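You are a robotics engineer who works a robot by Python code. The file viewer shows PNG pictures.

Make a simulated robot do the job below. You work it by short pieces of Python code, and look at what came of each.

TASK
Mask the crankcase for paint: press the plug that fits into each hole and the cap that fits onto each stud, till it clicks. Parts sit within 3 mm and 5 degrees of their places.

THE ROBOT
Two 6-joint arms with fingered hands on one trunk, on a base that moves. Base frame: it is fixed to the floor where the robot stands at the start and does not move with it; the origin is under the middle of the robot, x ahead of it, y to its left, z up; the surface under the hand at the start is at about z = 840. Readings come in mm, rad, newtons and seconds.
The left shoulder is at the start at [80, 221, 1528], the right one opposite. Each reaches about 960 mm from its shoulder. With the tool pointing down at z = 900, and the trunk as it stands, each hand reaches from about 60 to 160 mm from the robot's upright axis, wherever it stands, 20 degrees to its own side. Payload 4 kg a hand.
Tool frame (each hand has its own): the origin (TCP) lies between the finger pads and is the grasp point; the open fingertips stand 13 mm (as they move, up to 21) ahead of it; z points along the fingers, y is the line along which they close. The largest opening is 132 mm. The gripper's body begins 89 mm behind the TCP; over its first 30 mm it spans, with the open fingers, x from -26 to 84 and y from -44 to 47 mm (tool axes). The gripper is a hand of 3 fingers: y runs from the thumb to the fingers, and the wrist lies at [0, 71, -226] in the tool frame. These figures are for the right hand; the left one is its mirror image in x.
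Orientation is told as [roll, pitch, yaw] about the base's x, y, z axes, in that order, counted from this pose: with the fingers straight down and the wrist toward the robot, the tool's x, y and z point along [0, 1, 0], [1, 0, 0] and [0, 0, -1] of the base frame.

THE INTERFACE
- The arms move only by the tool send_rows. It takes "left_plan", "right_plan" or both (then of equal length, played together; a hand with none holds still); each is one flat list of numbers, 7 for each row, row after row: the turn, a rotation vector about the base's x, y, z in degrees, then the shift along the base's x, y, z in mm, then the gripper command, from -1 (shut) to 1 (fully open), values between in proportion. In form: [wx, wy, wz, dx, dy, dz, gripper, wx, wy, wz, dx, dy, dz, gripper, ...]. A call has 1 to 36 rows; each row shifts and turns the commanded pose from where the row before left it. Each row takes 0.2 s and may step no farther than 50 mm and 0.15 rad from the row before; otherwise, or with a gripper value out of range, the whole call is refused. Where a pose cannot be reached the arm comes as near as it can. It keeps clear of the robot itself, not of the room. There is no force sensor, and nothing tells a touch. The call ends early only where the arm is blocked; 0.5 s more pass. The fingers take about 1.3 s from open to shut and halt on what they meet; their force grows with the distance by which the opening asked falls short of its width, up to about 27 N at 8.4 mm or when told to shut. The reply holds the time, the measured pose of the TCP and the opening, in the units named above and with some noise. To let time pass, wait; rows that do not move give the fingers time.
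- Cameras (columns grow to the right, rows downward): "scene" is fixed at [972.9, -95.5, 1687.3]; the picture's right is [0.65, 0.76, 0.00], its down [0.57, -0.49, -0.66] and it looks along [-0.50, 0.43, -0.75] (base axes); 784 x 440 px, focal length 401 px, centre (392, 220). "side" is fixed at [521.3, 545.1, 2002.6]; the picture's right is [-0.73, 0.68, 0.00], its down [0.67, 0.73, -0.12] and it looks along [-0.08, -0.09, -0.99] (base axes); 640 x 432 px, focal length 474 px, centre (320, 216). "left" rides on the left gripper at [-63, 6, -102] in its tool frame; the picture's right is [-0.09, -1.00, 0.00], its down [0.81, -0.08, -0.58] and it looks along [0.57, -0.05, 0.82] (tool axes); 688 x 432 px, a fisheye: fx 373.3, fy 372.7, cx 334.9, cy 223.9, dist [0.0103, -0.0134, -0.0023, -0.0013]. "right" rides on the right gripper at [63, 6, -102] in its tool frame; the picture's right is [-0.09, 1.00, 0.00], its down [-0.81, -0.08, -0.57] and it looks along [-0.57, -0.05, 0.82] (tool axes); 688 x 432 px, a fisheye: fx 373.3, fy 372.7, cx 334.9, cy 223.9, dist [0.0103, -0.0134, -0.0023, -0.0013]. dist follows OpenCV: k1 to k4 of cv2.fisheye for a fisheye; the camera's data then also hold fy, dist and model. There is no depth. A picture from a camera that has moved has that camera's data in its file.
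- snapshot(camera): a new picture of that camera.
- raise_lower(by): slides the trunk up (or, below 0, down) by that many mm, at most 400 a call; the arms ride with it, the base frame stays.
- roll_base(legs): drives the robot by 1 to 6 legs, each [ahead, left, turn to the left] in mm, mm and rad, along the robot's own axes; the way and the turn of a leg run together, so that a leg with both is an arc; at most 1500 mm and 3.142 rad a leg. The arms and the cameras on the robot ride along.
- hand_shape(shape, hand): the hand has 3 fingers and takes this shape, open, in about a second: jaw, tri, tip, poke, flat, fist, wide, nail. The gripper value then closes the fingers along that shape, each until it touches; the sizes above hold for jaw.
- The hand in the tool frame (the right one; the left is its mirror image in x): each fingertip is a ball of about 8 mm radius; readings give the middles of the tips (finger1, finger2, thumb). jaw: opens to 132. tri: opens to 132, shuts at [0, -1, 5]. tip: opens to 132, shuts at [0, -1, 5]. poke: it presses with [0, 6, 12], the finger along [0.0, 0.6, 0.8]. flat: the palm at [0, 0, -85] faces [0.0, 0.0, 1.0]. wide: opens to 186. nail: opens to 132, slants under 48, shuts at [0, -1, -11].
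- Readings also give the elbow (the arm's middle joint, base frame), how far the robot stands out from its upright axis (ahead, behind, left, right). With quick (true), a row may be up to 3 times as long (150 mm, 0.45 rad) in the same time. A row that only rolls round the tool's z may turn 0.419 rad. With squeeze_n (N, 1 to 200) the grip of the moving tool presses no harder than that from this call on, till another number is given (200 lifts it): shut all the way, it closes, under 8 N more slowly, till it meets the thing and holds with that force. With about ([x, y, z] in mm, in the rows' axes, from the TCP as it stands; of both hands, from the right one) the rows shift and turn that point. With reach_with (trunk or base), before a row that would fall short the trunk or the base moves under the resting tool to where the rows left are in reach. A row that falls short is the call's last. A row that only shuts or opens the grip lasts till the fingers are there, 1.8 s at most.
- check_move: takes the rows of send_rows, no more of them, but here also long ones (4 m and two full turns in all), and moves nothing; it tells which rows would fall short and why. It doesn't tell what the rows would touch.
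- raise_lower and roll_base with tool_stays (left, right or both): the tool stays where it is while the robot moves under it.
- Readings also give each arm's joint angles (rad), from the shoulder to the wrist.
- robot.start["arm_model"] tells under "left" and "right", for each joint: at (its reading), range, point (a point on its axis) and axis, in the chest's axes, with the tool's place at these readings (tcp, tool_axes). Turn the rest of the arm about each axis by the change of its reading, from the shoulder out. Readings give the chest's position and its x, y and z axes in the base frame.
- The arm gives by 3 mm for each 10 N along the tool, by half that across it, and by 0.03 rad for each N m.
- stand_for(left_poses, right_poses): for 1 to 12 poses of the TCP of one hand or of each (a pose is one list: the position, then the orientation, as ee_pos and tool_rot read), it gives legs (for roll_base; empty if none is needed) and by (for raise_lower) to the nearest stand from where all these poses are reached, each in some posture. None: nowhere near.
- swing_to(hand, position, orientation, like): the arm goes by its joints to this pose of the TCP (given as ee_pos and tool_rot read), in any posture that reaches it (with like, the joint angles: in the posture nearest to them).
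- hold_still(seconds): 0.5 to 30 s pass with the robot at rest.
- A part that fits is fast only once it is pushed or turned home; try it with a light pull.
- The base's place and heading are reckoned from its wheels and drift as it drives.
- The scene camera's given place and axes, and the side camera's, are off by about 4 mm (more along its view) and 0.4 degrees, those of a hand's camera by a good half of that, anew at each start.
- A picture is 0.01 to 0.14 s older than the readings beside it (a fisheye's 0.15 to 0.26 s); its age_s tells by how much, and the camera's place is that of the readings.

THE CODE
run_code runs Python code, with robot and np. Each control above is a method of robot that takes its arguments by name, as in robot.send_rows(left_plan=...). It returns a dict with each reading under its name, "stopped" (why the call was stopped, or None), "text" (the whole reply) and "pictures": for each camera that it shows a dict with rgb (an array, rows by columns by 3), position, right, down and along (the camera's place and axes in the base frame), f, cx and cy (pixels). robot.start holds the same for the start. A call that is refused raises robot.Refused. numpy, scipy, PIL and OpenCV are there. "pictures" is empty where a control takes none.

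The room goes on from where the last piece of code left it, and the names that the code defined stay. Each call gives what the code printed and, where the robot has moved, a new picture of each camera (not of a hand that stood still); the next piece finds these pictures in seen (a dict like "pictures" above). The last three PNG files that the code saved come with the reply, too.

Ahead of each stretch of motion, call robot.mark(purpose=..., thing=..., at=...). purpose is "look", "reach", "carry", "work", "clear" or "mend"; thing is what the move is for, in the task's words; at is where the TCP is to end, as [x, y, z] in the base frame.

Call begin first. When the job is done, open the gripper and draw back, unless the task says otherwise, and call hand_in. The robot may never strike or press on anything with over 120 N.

Request:
begin()

```text
The code runs in /workdir/runs/start0.
time: 0.0
left_ee_pos: [531.1, 683.9, 1100.8]
left_tool_rot: [-0.001, 0.002, -0.001]
left_opening: 131.9
left_shape: jaw
left_fingertips: [[-11.9, 74.0, 4.8], [12.0, 73.9, 5.3], [-0.1, -75.8, 3.3]]
left_joint angles: [0.73, 1.127, 0.0, 0.349, -0.485, -1.986, -0.81]
left_elbow: [345.8, 456.0, 1398.3]
right_ee_pos: [675.8, -18.6, 1101.9]
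right_tool_rot: [-0.003, 0.001, 0.001]
right_opening: 131.7
right_shape: jaw
right_fingertips: [[11.6, 74.6, 5.0], [-11.4, 74.2, 5.4], [-0.5, -75.3, 3.8]]
right_joint angles: [-0.293, 1.257, 0.0, 0.075, 0.206, -1.998, 0.312]
right_elbow: [430.1, -116.3, 1448.2]
trunk travel left (down, up): [-780.0, 60.0]
robot x, y, heading: [0.3, 0.3, 0.002]
stands out: [810.0, 290.0, 740.0, 307.0]
chest position: [5.5, 3.2, 1527.2]
chest axes: [[1.0, 0.0, -0.0038], [0.0, 1.0, -0.002], [0.0038, 0.002, 1.0]]
at 0 s; pictures: scene, right, left, side
```

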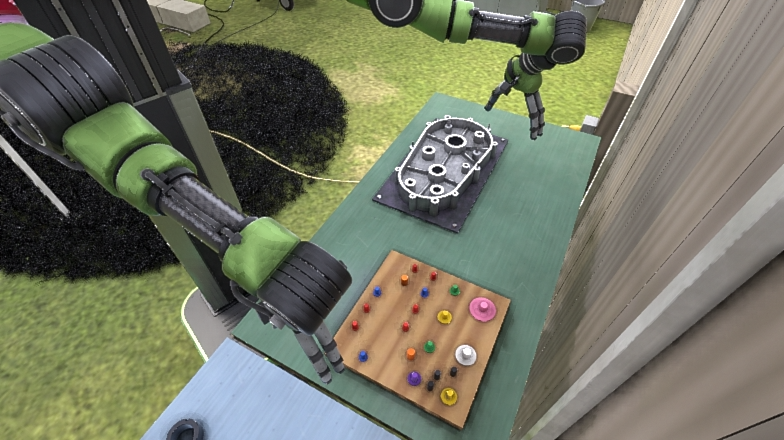

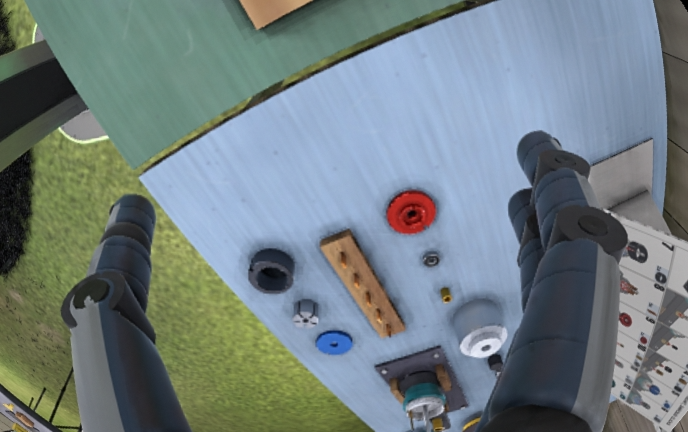

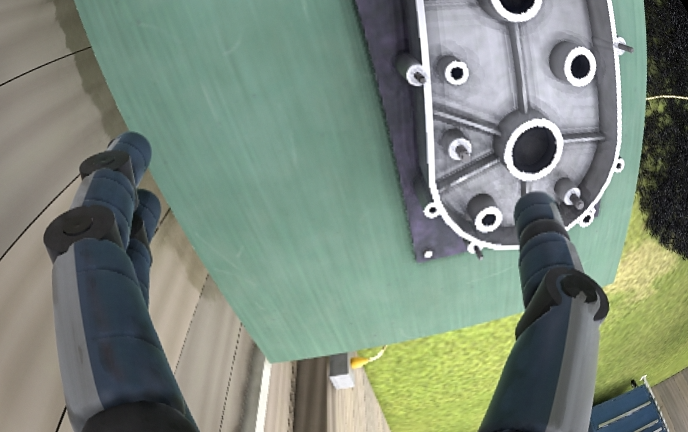

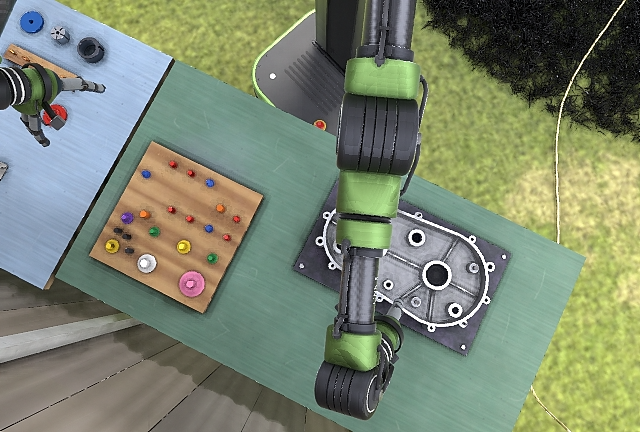

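```python
import cv2, numpy as np
from PIL import Image
S=robot.start
print(S.keys())
P=S['pictures']
for k,v in P.items():
    print(k,{a:(b if a!='rgb' else b.shape) for a,b in v.items()})
def crop(img,x0,y0,x1,y1,s,name):
    c=img[y0:y1,x0:x1]
    c=cv2.resize(c,None,fx=s,fy=s,interpolation=cv2.INTER_CUBIC)
    Image.fromarray(c).save(name)
crop(P['scene']['rgb'],360,100,520,240,7,'a.png')
crop(P['scene']['rgb'],325,240,525,435,5,'b.png')
crop(P['side']['rgb'],80,130,280,320,5,'c.png')
print(S['arm_model'])
```

```text
dict_keys(['stopped', 'text', 'time', 'left_ee_pos', 'left_tool_rot', 'left_opening', 'left_shape', 'left_fingertips', 'left_joint angles', 'left_elbow', 'right_ee_pos', 'right_tool_rot', 'right_opening', 'right_shape', 'right_fingertips', 'right_joint angles', 'right_elbow', 'trunk travel left (down, up)', 'robot x, y, heading', 'stands out', 'chest position', 'chest axes', 'pictures', 'arm_model'])
scene {'position': array([ 972.9,  -95.5, 1687.3]), 'right': array([0.6545, 0.7561, 0.    ]), 'down': array([ 0.57  , -0.4935, -0.6569]), 'along': array([-0.4967,  0.43  , -0.754 ]), 'f': 401.0, 'cx': 392.0, 'cy': 220.0, 'age_s': 0.101, 'rgb': (440, 784, 3)}
right {'position': array([ 682.3,   44.5, 1205.1]), 'right': array([ 0.9957, -0.0923, -0.0021]), 'down': array([-0.0743, -0.8145,  0.5754]), 'along': array([-0.0548, -0.5728, -0.8178]), 'f': 373.3, 'cx': 334.9, 'cy': 223.9, 'fy': 372.7, 'dist': array([ 0.0103, -0.0134, -0.0023, -0.0013]), 'model': 'fisheye', 'age_s': 0.249, 'rgb': (432, 688, 3)}
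left {'position': array([ 535.8,  620.7, 1203.4]), 'right': array([-0.9957, -0.0927,  0.0023]), 'down': array([-0.0746,  0.816 ,  0.5732]), 'along': array([-0.055 ,  0.5706, -0.8194]), 'f': 373.3, 'cx': 334.9, 'cy': 223.9, 'fy': 372.7, 'dist': array([ 0.0103, -0.0134, -0.0023, -0.0013]), 'model': 'fisheye', 'age_s': 0.177, 'rgb': (432, 688, 3)}
side {'position': array([ 521.3,  545.1, 2002.6]), 'right': array([-0.7349,  0.6782,  0.    ]), 'down': array([ 0.6733,  0.7296, -0.1194]), 'along': array([-0.081 , -0.0878, -0.9928]), 'f': 474.5, 'cx': 320.0, 'cy': 216.0, 'age_s': 0.062, 'rgb': (432, 640, 3)}
{'left': {'at': [0.72885, 1.12713, 0.0, 0.34837, -0.48503, -1.98549, -0.80931], 'range': [[-1.8675, 1.8675], [-1.15192, 2.16421], [0.0, 0.0], [0.03491, 2.56563], [-2.86234, 2.86234], [-2.00713, 2.00713], [-3.00197, 3.00197]], 'point': [[73.8, 217.6, 104.5], [74.2, 217.8, 0.9], [150.1, 285.6, -47.0], [339.4, 454.5, -124.3], [418.2, 524.7, -172.1], [591.0, 679.0, -193.2], [546.3, 679.0, -247.1]], 'axis': [[-0.0038, -0.002, 1.0], [0.666, -0.7459, 0.0011], [0.0, 0.0, 0.0], [0.666, -0.7459, 0.0011], [-0.7429, -0.6632, 0.091], [0.5579, -0.6885, -0.4633], [0.6379, -0.0014, 0.7701]], 'slides': [False, False, False, False, False, False, False], 'tcp': [521.7, 679.4, -419.3], 'tool_axes': [[-0.0007, 1.0, 0.0023], [1.0, 0.0006, 0.0064], [0.0064, 0.0023, -1.0]]}, 'right': {'at': [-0.29252, 1.25664, 0.0, 0.07557, 0.20525, -1.99875, 0.31259], 'range': [[-1.8675, 1.8675], [-1.15192, 2.16421], [0.0, 0.0], [0.03491, 2.56563], [-2.86234, 2.86234], [-2.00713, 2.00713], [-3.00197, 3.00197]], 'point': [[73.8, -224.1, 103.6], [74.2, -223.9, 0.0], [176.7, -192.9, -34.3], [427.2, -117.5, -78.3], [520.6, -89.3, -140.6], [737.2, -24.0, -194.6], [692.6, -23.9, -248.5]], 'axis': [[0.0038, 0.002, -1.0],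 [0.2883, -0.9575, -0.0008], [0.0, 0.0, 0.0], [0.2883, -0.9575, -0.0008], [0.9313, 0.2806, -0.2322], [0.237, -0.9509, -0.1989], [-0.6382, 0.002, -0.7698]], 'slides': [False, False, False, False, False, False, False], 'tcp': [667.9, -23.4, -420.6], 'tool_axes': [[-0.0002, 1.0, 0.0028], [1.0, 0.0002, 0.0059], [0.0059, 0.0028, -1.0]]}}
at 0 s; pictures: a.png, b.png, c.png
```

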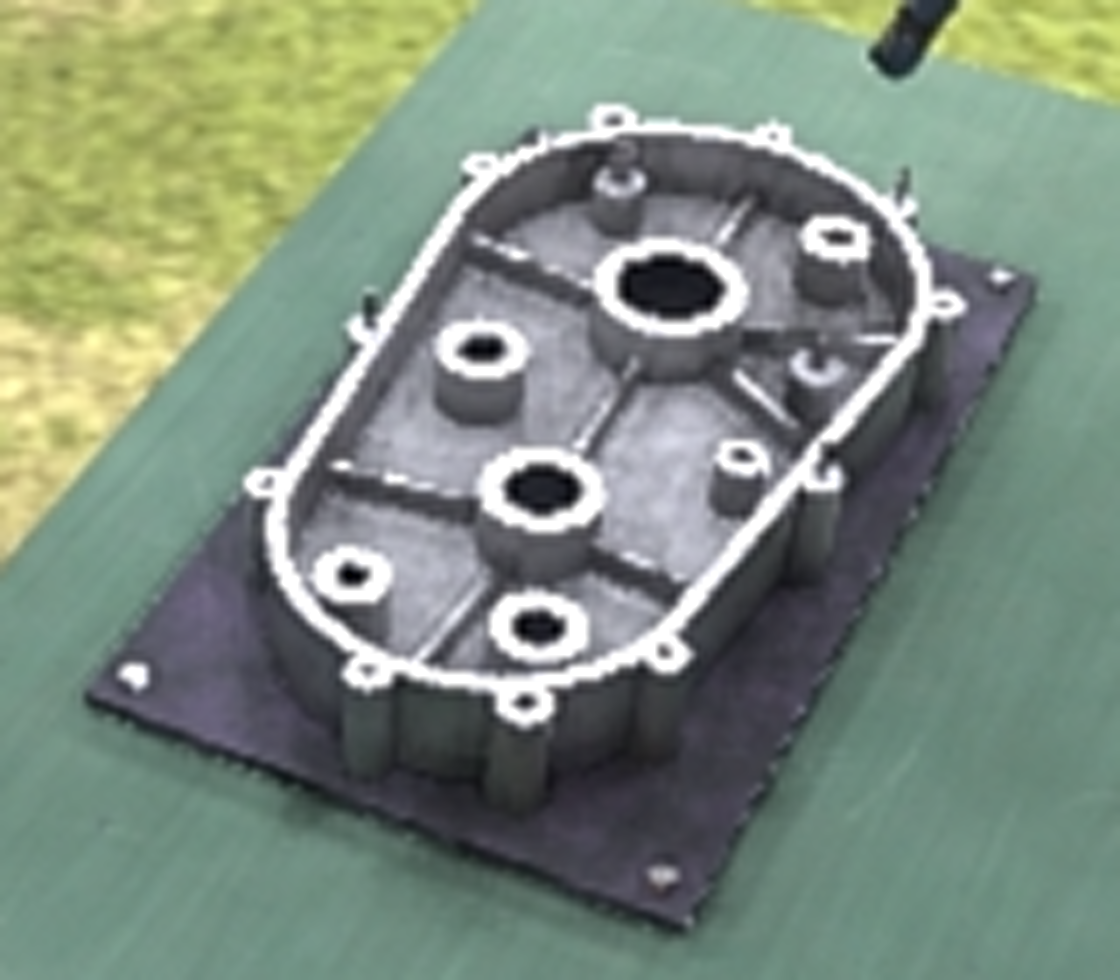

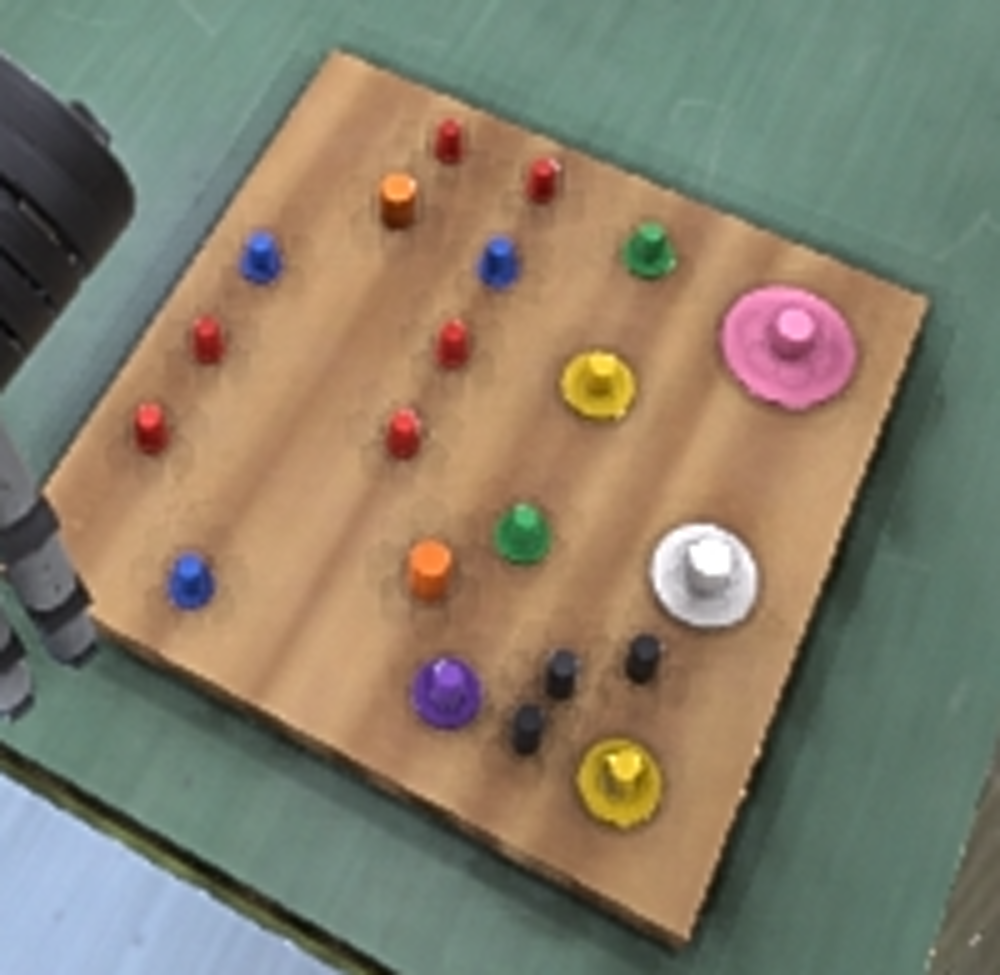

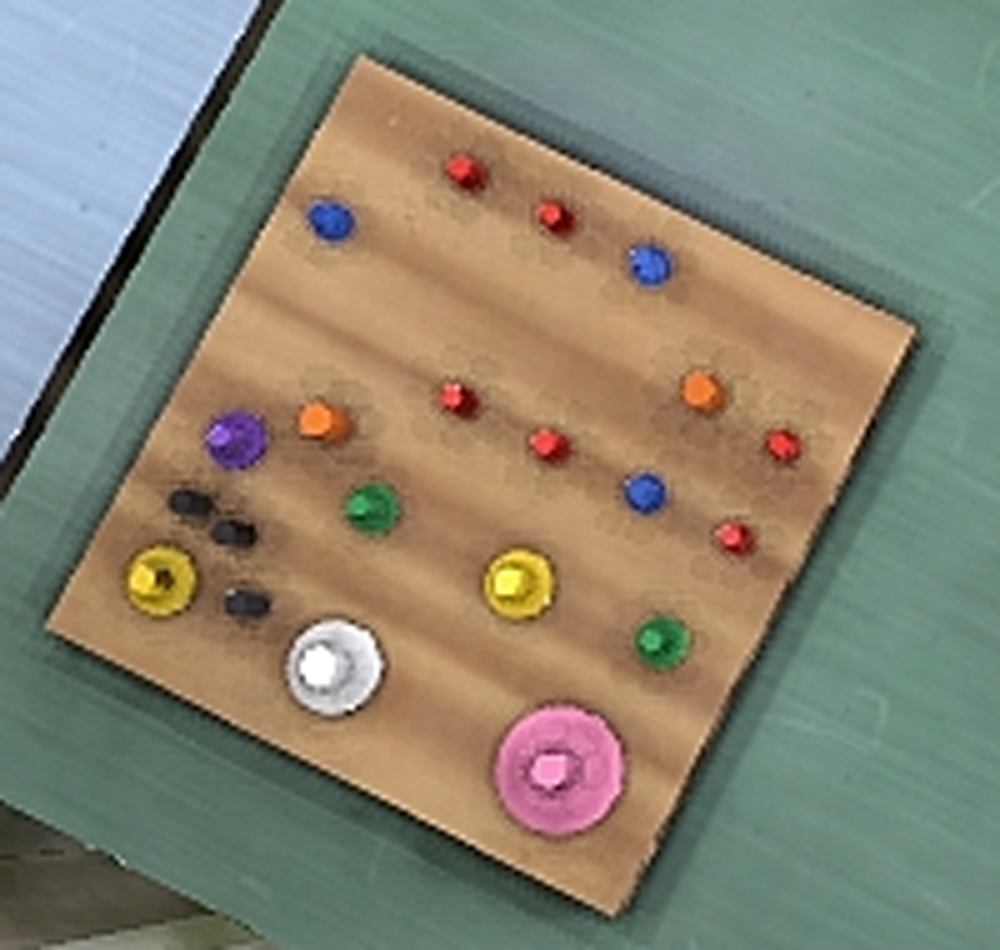

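```python
from scipy.spatial.transform import Rotation as Rot
np.set_printoptions(precision=2,suppress=True,linewidth=160)
def camR(c): return np.array([c['right'],c['down'],c['along']],float)
def ray(c,u,v):
    if c.get('model')=='fisheye':
        x=(u-c['cx'])/c['f']; y=(v-c['cy'])/c['fy']; td=np.hypot(x,y); k=c['dist']; t=td
        for _ in range(20):
            t=td/(1+k[0]*t**2+k[1]*t**4+k[2]*t**6+k[3]*t**8)
        d=np.array([np.sin(t)*x/max(td,1e-9),np.sin(t)*y/max(td,1e-9),np.cos(t)])
    else:
        d=np.array([(u-c['cx'])/c['f'],(v-c['cy'])/c['f'],1.0])
    d=camR(c).T@d
    return np.array(c['position'],float),d/np.linalg.norm(d)
def proj(c,p):
    p=np.asarray(p,float)
    q=(p-np.array(c['position']))@camR(c).T
    if c.get('model')=='fisheye':
        r=np.hypot(q[...,0],q[...,1]); t=np.arctan2(r,q[...,2]); k=c['dist']
        td=t*(1+k[0]*t**2+k[1]*t**4+k[2]*t**6+k[3]*t**8)
        r=np.maximum(r,1e-9)
        return np.stack([c['cx']+c['f']*td*q[...,0]/r,c['cy']+c['fy']*td*q[...,1]/r],-1)
    return np.stack([c['cx']+c['f']*q[...,0]/q[...,2],c['cy']+c['f']*q[...,1]/q[...,2]],-1)
def onz(c,u,v,z):
    o,d=ray(c,u,v); return o+d*(z-o[2])/d[2]
def tri(obs):
    A=np.zeros((3,3));b=np.zeros(3)
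    for c,u,v in obs:
        o,d=ray(c,u,v); M=np.eye(3)-np.outer(d,d); A+=M;b+=M@o
    p=np.linalg.solve(A,b)
    return p,[np.round(np.linalg.norm(proj(c,p)-[u,v]),2) for c,u,v in obs]
sc,sd,lf=P['scene'],P['side'],P['left']
B=lambda x,y:(325+(x+.5)/5-.5,240+(y+.5)/5-.5)
C=lambda x,y:(80+(x+.5)/5-.5,130+(y+.5)/5-.5)
A_=lambda x,y:(360+(x+.5)/7-.5,100+(y+.5)/7-.5)
for n,b,c in [('c1',(337,50),(917,328)),('c2',(930,298),(617,915)),('c3',(688,938),(47,627)),
  ('pinktop',(795,325),(549,770)),('pinkfl',(790,346),(560,769)),('whitetop',(710,555),(318,665)),('whitefl',(704,575),(334,667)),
  ('y1top',(602,366),(510,582)),('y1fl',(598,385),(519,584)),('or',(398,185),(698,389)),('or2',(431,553),(316,419)),('red',(449,130),(781,442)),('blk',(645,646),(236,602))]:
    print(n,tri([(sc,*B(*b)),(sd,*C(*c))]))
print('bigbore',tri([(sc,*A_(671,287)),(sd,436.5,274),(lf,533,148)]))
print('h',tri([(sc,*A_(835,238)),(sd,455,310),(lf,487,217)]))
print('h',tri([(sc,*A_(481,348)),(sd,417,238),(lf,579,65)]))
print('lug',tri([(sc,*A_(943,303)),(sd,431,327),(lf,432,210)]))
crop(P['side']['rgb'],280,170,520,370,5,'a.png')
crop(P['left']['rgb'],380,0,660,280,4,'b.png')
```

```text
c1 (array([497.56, 312.47, 852.42]), [np.float64(1.05), np.float64(1.1)])
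c2 (array([791.32, 426.36, 855.43]), [np.float64(1.23), np.float64(1.17)])
c3 (array([903.86, 136.83, 855.12]), [np.float64(1.58), np.float64(1.2)])
pinktop (array([765.18, 356.05, 876.79]), [np.float64(0.93), np.float64(0.86)])
pinkfl (array([765.54, 356.32, 857.79]), [np.float64(1.15), np.float64(1.07)])
whitetop (array([812.92, 245.56, 878.88]), [np.float64(1.14), np.float64(0.97)])
whitefl (array([813.18, 245.91, 858.13]), [np.float64(1.08), np.float64(0.92)])
y1top (array([721.47, 276.24, 874.46]), [np.float64(0.98), np.float64(0.89)])
y1fl (array([721.81, 275.82, 857.55]), [np.float64(0.93), np.float64(0.84)])
or (array([593.93, 268.65, 880.81]), [np.float64(0.74), np.float64(0.71)])
or2 (array([737.33, 157.03, 882.79]), [np.float64(1.13), np.float64(0.96)])
red (array([582.31, 312.85, 871.92]), [np.float64(0.79), np.float64(0.79)])
blk (array([821.78, 196.93, 880.22]), [np.float64(1.1), np.float64(0.9)])
bigbore (array([325.01, 731.1 , 888.68]), [np.float64(0.51), np.float64(0.75), np.float64(1.7)])
h (array([349.56, 818.82, 886.34]), [np.float64(0.4), np.float64(0.26), np.float64(1.59)])
h (array([298.68, 637.82, 887.07]), [np.float64(0.19), np.float64(0.9), np.float64(2.62)])
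lug (array([419.37, 807.62, 897.23]), [np.float64(0.18), np.float64(0.73), np.float64(1.09)])
at 0 s; pictures: a.png, b.png
```

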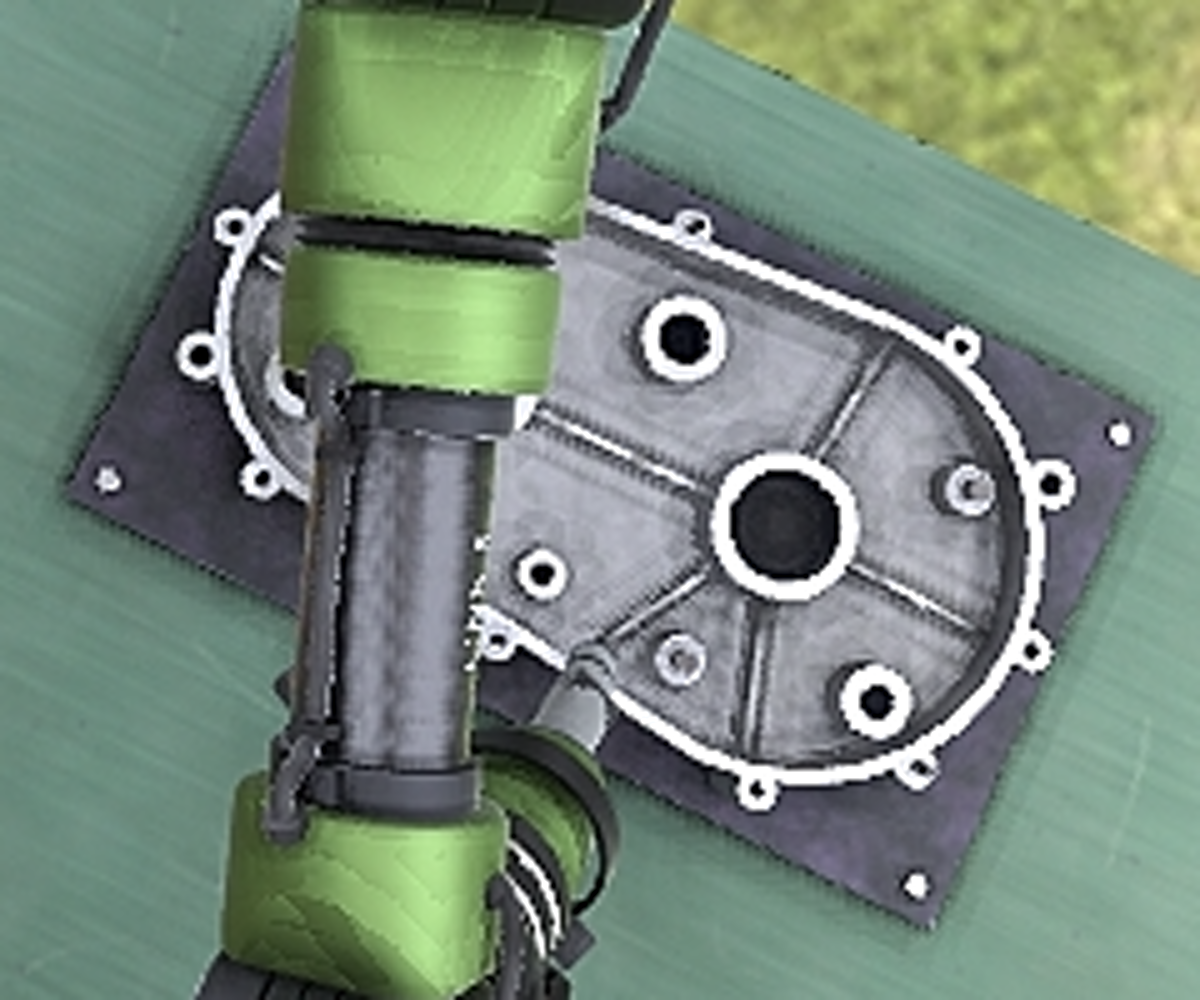

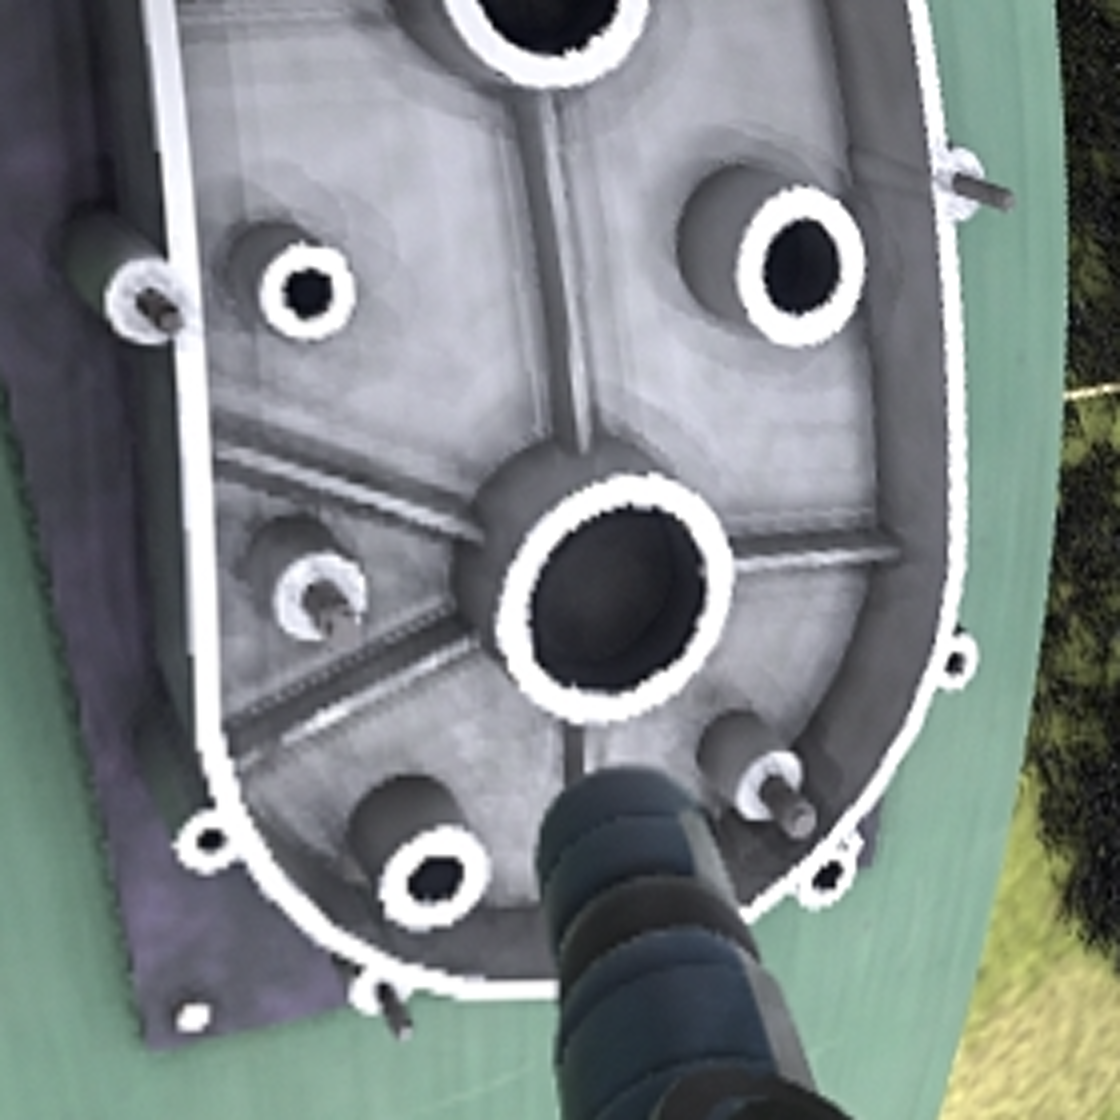

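```python
from scipy.optimize import least_squares
AM=S['arm_model']
R0=np.array([[0,1,0],[1,0,0],[0,0,-1.]]).T  # columns tool x,y,z
def Rtool(rpy): return Rot.from_euler('xyz',rpy).as_matrix()@R0
def fk(q,hand='left',full=False):
    m=AM[hand]; R=np.eye(3); t=np.zeros(3); pts=[]
    for i in range(7):
        a=np.array(m['axis'][i]); p=np.array(m['point'][i])
        pts.append(R@p+t)
        if np.linalg.norm(a)<.5: continue
        Ri=Rot.from_rotvec(a/np.linalg.norm(a)*(q[i]-m['at'][i])).as_matrix()
        t=R@(p-Ri@p)+t; R=R@Ri
    out=(R@np.array(m['tcp'])+t, R@np.array(m['tool_axes']).T)
    return out+(np.array(pts),) if full else out
CH=np.array(S['chest position']); CA=np.array(S['chest axes']).T
idx=[0,1,3,4,5,6]
def ik(p,R,dz,q0,hand='left'):
    rg=np.array(AM[hand]['range'])[idx]
    pc=CA.T@(np.array(p)-CH-[0,0,dz]); Rc=CA.T@R
    def f(x):
        q=np.zeros(7);q[idx]=x; a,b=fk(q,hand)
        return np.r_[a-pc,200*Rot.from_matrix(b@Rc.T).as_rotvec()]
    r=least_squares(f,np.clip(np.array(q0)[idx],rg[:,0]+1e-3,rg[:,1]-1e-3),bounds=(rg[:,0],rg[:,1]))
    q=np.zeros(7);q[idx]=r.x
    return q,np.linalg.norm(r.fun),np.min(np.minimum(r.x-rg[:,0],rg[:,1]-r.x))
q0=np.array(S['left_joint angles'])
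print(CA@fk(q0)[0]+CH,S['left_ee_pos'])
tg={'b1':(850,150,870),'b2':(765,356,870),'b3':(610,90,870),'b4':(582,313,870),'c1':(350,820,910),'c2':(240,770,910),'c3':(480,560,910),'c4':(340,500,910),'c5':(440,480,910)}
for dz in [-100,-200,-300]:
  for yaw in [-135,-90,-60,-30,0,45,90,135]:
    s=''
    for n,p in tg.items():
        q,e,m=ik(p,Rtool([0,0,np.radians(yaw)]),dz,q0)
        s+=f' {n}:{"X" if e>1 else ""}{e if e>1 else m:5.2f}'
    print(dz,yaw,s)
for uv in [(600,138),(510,438),(436,94),(232,335)]: print(onz(sc,*uv,840))
```

```text
[ 525.1   682.21 1104.68] [531.1, 683.9, 1100.8]
-100 -135  b1:X60.32 b2: 0.18 b3: 0.60 b4: 0.59 c1:X84.53 c2:X138.70 c3:X 6.38 c4:X25.46 c5: 0.05
-100 -90  b1:X90.32 b2:X30.06 b3: 0.19 b4: 0.36 c1: 0.41 c2: 0.20 c3: 0.57 c4: 0.53 c5: 0.46
-100 -60  b1:X108.79 b2:X51.24 b3:X 4.04 b4: 0.08 c1: 0.76 c2: 0.66 c3: 0.29 c4: 0.23 c5: 0.16
-100 -30  b1:X120.98 b2:X67.78 b3:X12.73 b4:X32.64 c1: 0.41 c2: 0.39 c3: 0.01 c4:X15.52 c5:X29.27
-100 0  b1:X124.17 b2:X76.29 b3:X12.55 b4:X34.03 c1:X18.15 c2: 0.12 c3:X45.92 c4:X128.52 c5:X88.90
-100 45  b1:X111.10 b2:X70.70 b3: 0.06 b4:X36.75 c1:X38.68 c2:X13.16 c3:X35.88 c4:X125.64 c5:X85.62
-100 90  b1:X83.11 b2:X46.09 b3: 0.44 b4: 0.16 c1:X37.78 c2:X11.09 c3:X37.47 c4:X127.41 c5:X97.15
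-100 135  b1:X54.58 b2:X13.85 b3: 0.53 b4: 0.60 c1:X15.84 c2: 0.03 c3:X78.96 c4: 0.03 c5: 0.19
-200 -135  b1:X31.77 b2: 0.59 b3: 0.38 b4: 0.47 c1:X106.37 c2:X163.88 c3:X11.24 c4:X31.73 c5: 0.01
-200 -90  b1:X64.20 b2:X 3.54 b3:X 6.98 b4: 0.15 c1: 0.32 c2: 0.14 c3: 0.35 c4: 0.27 c5: 0.23
-200 -60  b1:X84.13 b2:X25.98 b3:X50.02 b4:X31.01 c1: 0.53 c2: 0.43 c3: 0.09 c4: 0.01 c5:X 8.72
-200 -30  b1:X97.30 b2:X43.57 b3:X42.16 b4:X69.21 c1: 0.30 c2: 0.19 c3:X44.21 c4:X178.85 c5:X134.07
-200 0  b1:X100.75 b2:X52.65 b3:X42.21 b4:X69.37 c1: 0.14 c2:X19.86 c3:X73.61 c4:X176.95 c5:X135.33
-200 45  b1:X86.64 b2:X46.68 b3:X57.00 b4:X68.09 c1:X17.93 c2:X38.49 c3:X81.37 c4:X190.35 c5:X143.73
-200 90  b1:X56.42 b2:X20.52 b3: 0.23 b4:X92.04 c1:X16.97 c2:X40.90 c3:X74.67 c4:X177.98 c5:X132.00
-200 135  b1:X25.55 b2: 0.65 b3: 0.42 b4:X127.01 c1: 0.14 c2:X51.46 c3:X104.50 c4:X185.02 c5:X156.68
-300 -135  b1:X14.27 b2:X42.71 b3: 0.18 b4:X161.23 c1:X120.34 c2:X179.73 c3:X167.50 c4:X35.74 c5:X 5.27
-300 -90  b1:X47.91 b2:X11.32 b3:X47.92 b4:X 7.24 c1: 0.25 c2: 0.09 c3: 0.14 c4: 0.00 c5: 0.00
-300 -60  b1:X68.79 b2:X 9.92 b3:X78.30 b4:X106.93 c1: 0.35 c2: 0.23 c3:X125.68 c4:X223.95 c5:X174.68
-300 -30  b1:X82.66 b2:X28.19 b3:X94.11 b4:X109.70 c1: 0.13 c2: 0.02 c3:X105.31 c4:X214.19 c5:X167.89
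-300 0  b1:X86.30 b2:X38.08 b3:X95.08 b4:X125.76 c1:X13.89 c2:X74.99 c3:X115.19 c4:X225.76 c5:X184.98
-300 45  b1:X71.41 b2:X31.43 b3:X77.71 b4:X112.93 c1:X26.14 c2:X84.30 c3:X137.62 c4:X254.95 c5:X203.18
-300 90  b1:X39.80 b2:X 4.29 b3:X109.27 b4:X112.96 c1:X22.65 c2:X93.26 c3:X108.93 c4:X228.44 c5:X172.35
-300 135  b1:X 7.87 b2: 0.51 b3: 0.33 b4:X147.59 c1:X17.22 c2:X68.00 c3:X121.34 c4:X215.09 c5:X177.33
[ 598.57 1166.7   840.  ]
[977.3  197.48 840.  ]
[ 38.34 938.15 840.  ]
[ 438.49 -107.38  840.  ]
at 0 s; pictures: none, as the robot has not moved
```

```python
parts_px={ # scene top, side top
'red1':((449,130),(781,442)),'red2':((542,169),(731,536)),'red3':((453,332),(544,441)),'red4':((403,421),(453,396)),'red5':((208,328),(550,214)),'red6':((149,416),(460,169)),
'blue1':((498,247),(641,490)),'blue2':((261,243),(645,263)),'blue3':((190,564),(323,217)),
'or1':((398,185),(698,389)),'or2':((431,553),(316,419)),
'blk1':((645,646),(236,602)),'blk2':((563,661),(224,531)),'blk3':((528,715),(179,501)),
'gr1':((651,234),(653,640)),'gr2':((524,515),(360,507)),'ye1':((602,366),(510,582)),'ye2':((624,764),(145,579)),
'pur':((448,671),(221,437)),'white':((710,555),(318,665)),'pink':((795,325),(549,770))}
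PT={}
for n,(b,c) in parts_px.items():
    PT[n],e=tri([(sc,*B(*b)),(sd,*C(*c))]); print(n,PT[n],e)
D_=lambda x,y:(280+(x+.5)/5-.5,170+(y+.5)/5-.5)
L_=lambda x,y:(380+(x+.5)/4-.5,0+(y+.5)/4-.5)
holes_px={
'Hpink':((671,287),(785,525),(617,598)),'Hwhite':((542,490),None,None),
'Hy1':((481,348),(684,338),(801,266)),'Hy2':((538,628),None,None),'Hg1':((835,238),(876,700),(435,877)),'Hg2':((352,575),None,None),'Hb_in':((740,458),(542,573),(308,291)),
'L1':((612,120),(1053,484),(828,875)),'L2':((773,135),(1032,652),None),'L3':((943,303),(758,790),(208,840)),'L4':((665,655),(262,479),None),'L5':((525,703),(200,355),None),'L6':((367,668),(233,226),None),'L7':((265,483),None,None),'L8':((480,165),(961,346),(954,661)),
'Sa':((900,207),(917,768),(376,990)),'Sb':((822,475),(496,639),(149,300)),'Sc':((365,328),(693,226),(957,184)),'Sd':((619,184),(968,489),(770,785)),'Se':((818,369),(680,660),(320,597))}
HT={}
for n,(a,d,l) in holes_px.items():
    o=[(sc,*A_(*a))]
    if d:o.append((sd,*D_(*d)))
    if l:o.append((lf,*L_(*l)))
    if len(o)>1: HT[n],e=tri(o)
    else: HT[n],e=onz(sc,*A_(*a),897 if n[0]=='L' else 887),None
    print(n,HT[n],e)
print('base pts',[onz(sd,u,v,z) for u,v,z in[(255,80,250),(255,80,100),(273,76,250),(320,125,250)]])
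```

```text
red1 [582.31 312.85 871.92] [np.float64(0.79), np.float64(0.79)]
red2 [629.39 330.6  873.62] [np.float64(0.67), np.float64(0.65)]
red3 [665.55 236.75 875.7 ] [np.float64(1.12), np.float64(1.03)]
red4 [683.23 190.58 875.59] [np.float64(1.05), np.float64(0.93)]
red5 [590.98 154.66 874.56] [np.float64(1.04), np.float64(0.95)]
red6 [608.29 108.16 874.85] [np.float64(0.95), np.float64(0.84)]
blue1 [646.52 284.74 872.92] [np.float64(0.69), np.float64(0.65)]
blue2 [572.25 202.59 872.43] [np.float64(0.51), np.float64(0.47)]
blue3 [672.54  80.67 873.77] [np.float64(0.95), np.float64(0.8)]
or1 [593.93 268.65 880.81] [np.float64(0.74), np.float64(0.71)]
or2 [737.33 157.03 882.79] [np.float64(1.13), np.float64(0.96)]
blk1 [821.78 196.93 880.22] [np.float64(1.1), np.float64(0.9)]
blk2 [804.36 167.46 880.5 ] [np.float64(1.16), np.float64(0.94)]
blk3 [810.61 141.99 880.78] [np.float64(1.05), np.float64(0.84)]
gr1 [689.19 342.9  874.97] [np.float64(0.76), np.float64(0.72)]
gr2 [749.73 200.7  876.22] [np.float64(0.67), np.float64(0.57)]
ye1 [721.47 276.24 874.46] [np.float64(0.98), np.float64(0.89)]
ye2 [847.52 158.24 876.72] [np.float64(1.19), np.float64(0.94)]
pur [776.8  130.85 877.83] [np.float64(0.92), np.float64(0.74)]
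white [812.92 245.56 878.88] [np.float64(1.14), np.float64(0.97)]
pink [765.18 356.05 876.79] [np.float64(0.93), np.float64(0.86)]
Hpink [324.97 731.74 889.03] [np.float64(0.31), np.float64(0.36), np.float64(0.97)]
Hwhite [382.94 592.18 887.  ] None
Hy1 [298.64 637.09 887.92] [np.float64(0.24), np.float64(0.39), np.float64(1.02)]
Hy2 [440.82 531.8  887.  ] None
Hg1 [349.44 818.25 888.01] [np.float64(0.04), np.float64(0.16), np.float64(0.44)]
Hg2 [368.61 495.84 887.  ] None
Hb_in [423.12 671.8  885.63] [np.float64(0.13), np.float64(0.37), np.float64(0.81)]
L1 [220.24 801.43 893.99] [np.float64(0.31), np.float64(0.24), np.float64(0.97)]
L2 [282.03 849.33 895.06] [np.float64(0.07), np.float64(0.11)]
L3 [419.42 808.43 896.39] [np.float64(0.13), np.float64(0.4), np.float64(0.99)]
L4 [489.68 551.55 895.91] [np.float64(0.37), np.float64(0.43)]
L5 [472.16 490.03 896.67] [np.float64(0.54), np.float64(0.62)]
L6 [419.26 455.73 898.16] [np.float64(0.3), np.float64(0.34)]
L7 [310.99 498.66 897.  ] None
L8 [206.29 726.9  894.27] [np.float64(0.02), np.float64(0.23), np.float64(0.43)]
Sa [358.66 851.55 895.07] [np.float64(0.1), np.float64(0.44), np.float64(0.99)]
Sb [461.05 677.75 897.97] [np.float64(0.3), np.float64(0.61), np.float64(1.09)]
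Sc [260.21 601.72 894.39] [np.float64(0.27), np.float64(0.43), np.float64(1.0)]
Sd [248.14 779.32 882.76] [np.float64(0.35), np.float64(0.07), np.float64(1.02)]
Se [403.26 744.8  883.41] [np.float64(0.24), np.float64(0.37), np.float64(0.16)]
base pts [array([ 204.43, -167.62,  250.  ]), array([ 177.31, -228.62,  100.  ]), array([ 142.69, -132.54,  250.  ]), array([141.6 , 133.61, 250.  ])]
at 0 s; pictures: none, as the robot has not moved
```

```python
SH=np.array([80,221.])
for dz in [-100,-150,-200,-250]:
  print('dz',dz)
  for ry in [-160,-140,-120,-100,-80,100,120,140,160]:
    s=''
    for d in [380,450,520,600,660,700,740,780]:
        ms=[]
        for z in (865,960):
            p=(SH[0]+d,SH[1],z)
            g=np.array([0,0.6,0,1.0,np.sign(ry)*-0.6,-1.2,np.radians(ry)])
            best=None
            for g in (g,g*[1,1,1,1,-1,1,1],g*[1,1,1,1,1,1,-1],g*[1,1,1,1,-1,1,-1]):
                q,e,m=ik(p,Rtool([0,0,np.radians(ry)]),dz,g)
                sc_=m if e<1 else -e
                if best is None or sc_>best: best=sc_
                if e<1: break
            ms.append(best)
        s+=f' {d}:{min(ms):6.2f}'
    print('  ',ry,s)
```

```text
dz -100
   -160  380:  0.23 450:  0.22 520:  0.23 600:  0.25 660:  0.28 700:  0.31 740:-25.11 780:-53.38
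   -140  380:  0.41 450:  0.47 520:  0.53 600:  0.61 660:  0.67 700: -6.69 740:-33.46 780:-61.22
   -120  380:  0.25 450:  0.30 520:  0.36 600:  0.48 660:  0.48 700:-19.19 740:-45.40 780:-72.55
   -100  380:  0.05 450:  0.10 520:  0.18 600:  0.30 660: -8.61 700:-33.53 740:-59.26 780:-85.85
   -80  380:-30.11 450:-20.03 520: -2.90 600:  0.13 660:-23.32 700:-47.97 740:-73.35 780:-99.52
   100  380:  0.05 450:  0.10 520:  0.18 600:  0.30 660: -8.64 700:-33.56 740:-59.29 780:-85.88
   120  380:  0.25 450:  0.30 520:  0.36 600:  0.48 660:  0.48 700:-19.22 740:-45.43 780:-72.58
   140  380:  0.41 450:  0.47 520:  0.53 600:  0.61 660:  0.67 700: -6.71 740:-33.48 780:-61.23
   160  380:  0.23 450:  0.22 520:  0.23 600:  0.25 660:  0.28 700:  0.31 740:-25.12 780:-53.39
dz -150
   -160  380:  0.19 450:  0.19 520:  0.20 600:  0.22 660:  0.24 700:  0.27 740: -8.68 780:-36.53
   -140  380:  0.30 450:  0.34 520:  0.41 600:  0.52 660:  0.60 700:  0.55 740:-17.42 780:-44.82
   -120  380:  0.13 450:  0.19 520:  0.26 600:  0.37 660:  0.50 700: -4.01 740:-30.01 780:-56.75
   -100  380:-10.51 450:  0.01 520:  0.08 600:  0.20 660:  0.34 700:-18.73 740:-44.33 780:-70.71
   -80  380:-49.97 450:-40.15 520:-24.12 600:  0.03 660: -8.98 700:-33.68 740:-59.00 780:-85.02
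   100  380:-10.54 450:  0.01 520:  0.08 600:  0.20 660:  0.34 700:-18.76 740:-44.36 780:-70.74
   120  380:  0.13 450:  0.19 520:  0.26 600:  0.37 660:  0.50 700: -4.03 740:-30.03 780:-56.77
   140  380:  0.30 450:  0.34 520:  0.41 600:  0.52 660:  0.60 700:  0.55 740:-17.44 780:-44.83
   160  380:  0.19 450:  0.19 520:  0.20 600:  0.22 660:  0.24 700:  0.27 740: -8.69 780:-36.54
dz -200
   -160  380:  0.14 450:  0.15 520:  0.16 600:  0.19 660:  0.21 700:  0.24 740:  0.28 780:-22.88
   -140  380:  0.15 450:  0.21 520:  0.29 600:  0.41 660:  0.53 700:  0.60 740: -4.41 780:-31.46
   -120  380:  0.01 450:  0.08 520:  0.16 600:  0.28 660:  0.40 700:  0.51 740:-17.34 780:-43.93
   -100  380:-30.96 450:-18.87 520: -1.29 600:  0.12 660:  0.25 700: -6.54 740:-32.07 780:-58.28
   -80  380:-69.21 450:-58.97 520:-43.37 600:-14.16 660:  0.10 700:-21.86 740:-47.18 780:-73.09
   100  380:-30.99 450:-18.90 520: -1.32 600:  0.12 660:  0.25 700: -6.57 740:-32.11 780:-58.31
   120  380:  0.01 450:  0.08 520:  0.16 600:  0.28 660:  0.40 700:  0.51 740:-17.36 780:-43.96
   140  380:  0.15 450:  0.21 520:  0.29 600:  0.41 660:  0.53 700:  0.60 740: -4.43 780:-31.48
   160  380:  0.14 450:  0.15 520:  0.16 600:  0.19 660:  0.21 700:  0.24 740:  0.28 780:-22.89
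dz -250
   -160  380:  0.09 450:  0.11 520:  0.13 600:  0.16 660:  0.19 700:  0.21 740:  0.24 780:-12.21
   -140  380:  0.01 450:  0.09 520:  0.18 600:  0.31 660:  0.44 700:  0.54 740:  0.48 780:-20.96
   -120  380:-20.12 450: -5.68 520:  0.06 600:  0.19 660:  0.31 700:  0.42 740: -7.32 780:-33.72
   -100  380:-50.63 450:-37.76 520:-20.08 600:  0.04 660:  0.17 700:  0.30 740:-22.33 780:-48.41
   -80  380:-87.36 450:-76.14 520:-60.60 600:-33.11 660:  0.02 700:-12.37 740:-37.76 780:-63.60
   100  380:-50.67 450:-37.80 520:-20.11 600:  0.04 660:  0.17 700:  0.30 740:-22.36 780:-48.44
   120  380:-20.15 450: -5.71 520:  0.06 600:  0.19 660:  0.31 700:  0.42 740: -7.35 780:-33.74
   140  380:  0.01 450:  0.09 520:  0.18 600:  0.31 660:  0.44 700:  0.54 740:  0.48 780:-20.98
   160  380:  0.09 450:  0.11 520:  0.13 600:  0.16 660:  0.19 700:  0.21 740:  0.24 780:-12.22
at 0 s; pictures: none, as the robot has not moved
```

```python
U=np.array([0.934,0.357,0]);V=np.array([-0.357,0.934,0])
for nm,c,uv in [('lf',lf,(85,20)),('lf',lf,(110,100)),('sc',sc,(590,185)),('sc',sc,(545,340)),('sc',sc,(520,430)),('sd',sd,(20,292)),('sd',sd,(40,305))]:
    p=onz(c,*uv,0); print(nm,uv,p,p@U,p@V)
rt=P['right']
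for uv in [(411,213),(272,272),(360,280),(483,335),(424,385)]: print(onz(rt,*uv,850))
for dz in [-120,-150]:
  for ry in [-160,-150,-140,-130,-120]:
    s=''
    for d in [300,320,340,380,660,680,700]:
        ms=[]
        for z in ((905,975) if d<500 else (865,960)):
            q,e,m=ik((SH[0]+d,SH[1],z),Rtool([0,0,np.radians(ry)]),dz,np.array([0,0.6,0,1.0,-0.6,-1.2,np.radians(ry)]))
            ms.append(m if e<1 else -e)
        s+=f' {d}:{min(ms):6.2f}'
    print(dz,ry,s,q)
crop(P['scene']['rgb'],480,0,784,440,2.5,'a.png')
crop(P['left']['rgb'],0,0,400,432,2.5,'b.png')
```

```text
lf (85, 20) [1409.86  667.32    0.  ] 1555.0416425337407 119.95297819654745
lf (110, 100) [1327.63  980.93    0.  ] 1590.195034140363 442.22390845300856
sc (590, 185) [ 432.12 1954.48    0.  ] 1101.3489728966485 1671.2155948972393
sc (545, 340) [837.28 917.69   0.  ] 1109.636772161566 558.2180293940428
sc (520, 430) [989.38 539.01   0.  ] 1116.5027863061118 150.22699682929715
sd (20, 292) [1493.94 -245.96    0.  ] 1307.5267113883763 -763.0663646317671
sd (40, 305) [1466.09 -147.6     0.  ] 1316.633071680691 -661.2473209071761
[ 747.43 -196.85  850.  ]
[ 569.95 -273.09  850.  ]
[ 683.01 -297.08  850.  ]
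[ 879.66 -448.34  850.  ]
[ 791.73 -590.67  850.  ]
-120 -160  300:  0.11 320:  0.15 340:  0.20 380:  0.20 660:  0.26 680:  0.28 700:  0.29 [-0.04  0.78  0.    0.95 -0.28 -1.09 -2.71]
-120 -150  300:  0.12 320:  0.17 340:  0.22 380:  0.33 660:  0.46 680:  0.48 700:  0.45 [-0.06  0.8   0.    0.91 -0.4  -1.13 -2.5 ]
-120 -140  300:  0.14 320:  0.19 340:  0.24 380:  0.34 660:  0.64 680:  0.62 700:  0.18 [-0.07  0.84  0.    0.85 -0.5  -1.19 -2.3 ]
-120 -130  300:  0.17 320:  0.22 340:  0.24 380:  0.26 660:  0.63 680:  0.50 700: -6.09 [-0.08  0.88  0.    0.77 -0.59 -1.25 -2.11]
-120 -120  300:  0.14 320:  0.14 340:  0.15 380:  0.17 660:  0.56 680:  0.18 700:-12.84 [-0.09  0.94  0.    0.65 -0.65 -1.31 -1.92]
-150 -160  300:  0.05 320:  0.10 340:  0.15 380:  0.18 660:  0.24 680:  0.26 700:  0.27 [-0.04  0.79  0.    1.02 -0.27 -1.17 -2.73]
-150 -150  300:  0.06 320:  0.11 340:  0.17 380:  0.28 660:  0.43 680:  0.45 700:  0.47 [-0.06  0.81  0.    0.98 -0.39 -1.21 -2.53]
-150 -140  300:  0.09 320:  0.14 340:  0.19 380:  0.25 660:  0.60 680:  0.63 700:  0.55 [-0.07  0.84  0.    0.93 -0.49 -1.26 -2.34]
-150 -130  300:  0.11 320:  0.15 340:  0.16 380:  0.18 660:  0.57 680:  0.62 700:  0.39 [-0.08  0.88  0.    0.85 -0.57 -1.33 -2.16]
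-150 -120  300:  0.06 320:  0.06 340:  0.07 380:  0.10 660:  0.50 680:  0.55 700: -4.01 [-0.09  0.93  0.    0.75 -0.64 -1.39 -1.98]
at 0 s; pictures: a.png, b.png
```

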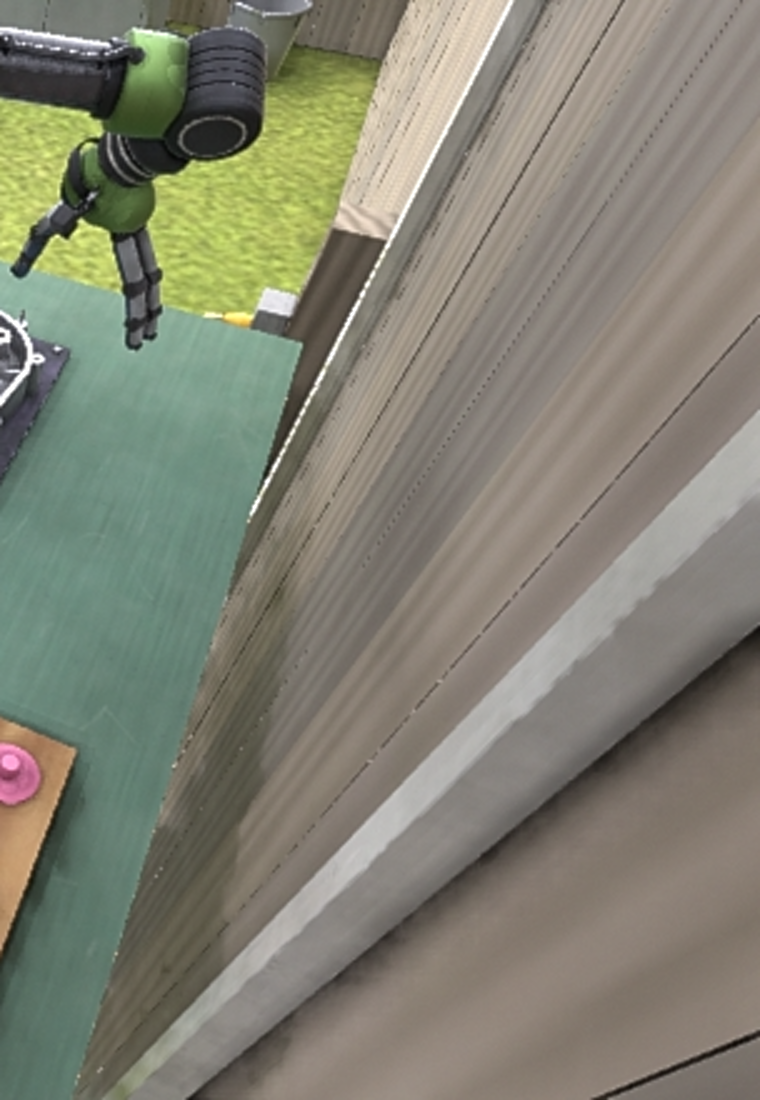

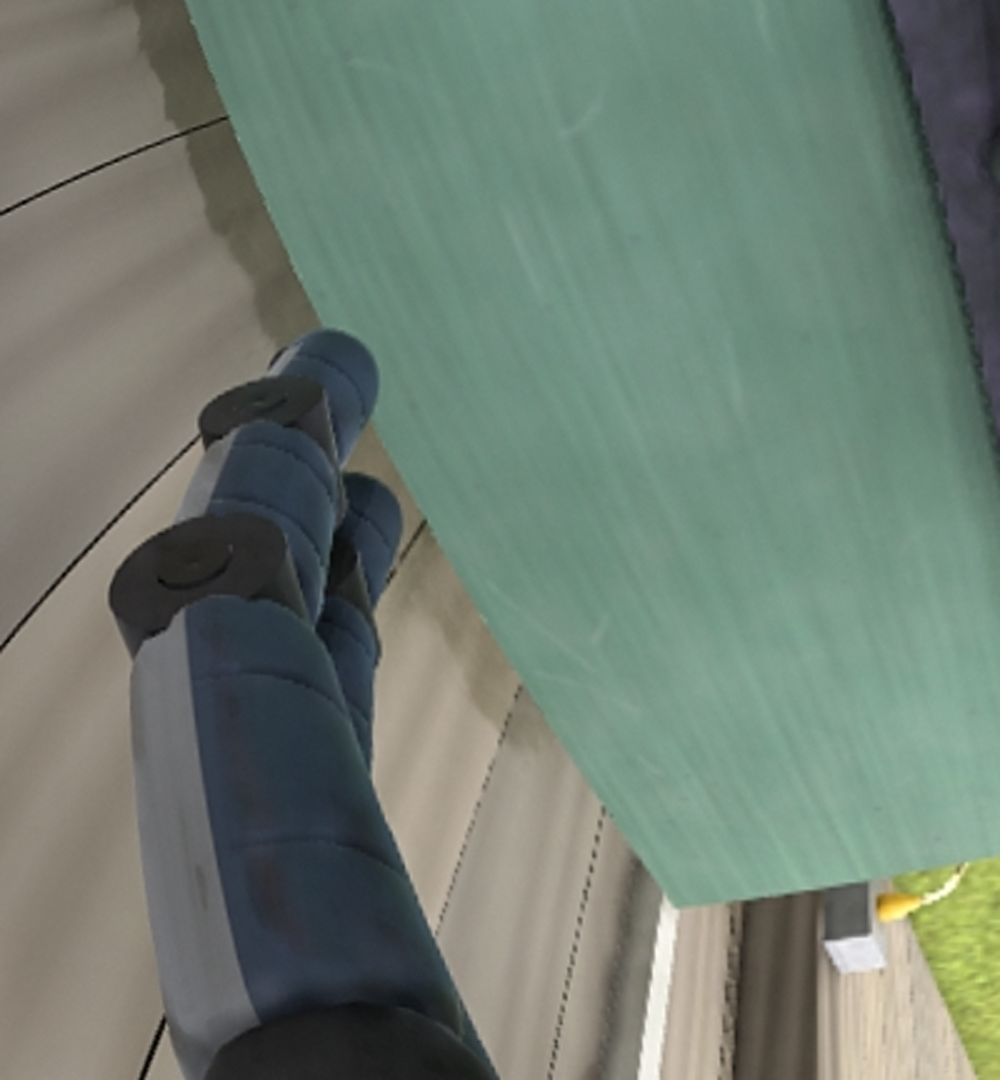

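```python
LOG=[]
def brief(r):
    print('t',r['time'],'stopped',r['stopped'],'L',r['left_ee_pos'],r['left_tool_rot'],'open',r['left_opening'],'tips',r['left_fingertips'])
robot.mark(purpose="reach",thing="pink plug",at=[765,356,930])
r=robot.roll_base(legs=[[85,-25,0]]); brief(r)
r=robot.raise_lower(by=-130); brief(r)
print(r['text'])
```

```text
t 2.1 stopped None L [613.0, 659.6, 1101.2] [-0.003, 0.002, -0.001] open 131.9 tips [[-11.9, 74.0, 4.8], [12.0, 73.9, 5.3], [-0.1, -75.8, 3.3]]
t 4.3 stopped None L [612.5, 658.9, 971.6] [-0.003, 0.002, -0.001] open 131.9 tips [[-11.9, 74.0, 4.8], [12.0, 73.9, 5.3], [-0.1, -75.8, 3.3]]
time: 4.3
left_ee_pos: [612.5, 658.9, 971.6]
left_tool_rot: [-0.003, 0.002, -0.001]
left_opening: 131.9
left_shape: jaw
left_fingertips: [[-11.9, 74.0, 4.8], [12.0, 73.9, 5.3], [-0.1, -75.8, 3.3]]
left_joint angles: [0.73, 1.159, 0.0, 0.283, -0.478, -1.957, -0.794]
left_elbow: [433.6, 434.5, 1283.5]
right_ee_pos: [759.2, -44.0, 971.5]
right_tool_rot: [-0.003, 0.002, -0.001]
right_opening: 131.7
right_shape: jaw
right_fingertips: [[11.6, 74.6, 5.0], [-11.4, 74.2, 5.4], [-0.5, -75.3, 3.8]]
right_joint angles: [-0.293, 1.239, 0.0, 0.115, 0.208, -2.021, 0.319]
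right_elbow: [514.8, -142.7, 1310.1]
trunk travel left (down, up): [-650.0, 190.0]
robot x, y, heading: [84.8, -26.0, -0.004]
stands out: [810.0, 290.0, 740.0, 307.0]
chest position: [87.7, -22.3, 1398.3]
chest axes: [[1.0, -0.0014, -0.0035], [0.0014, 1.0, -0.0019], [0.0035, 0.0019, 1.0]]
at 4 s; pictures: scene, right, left, side
```

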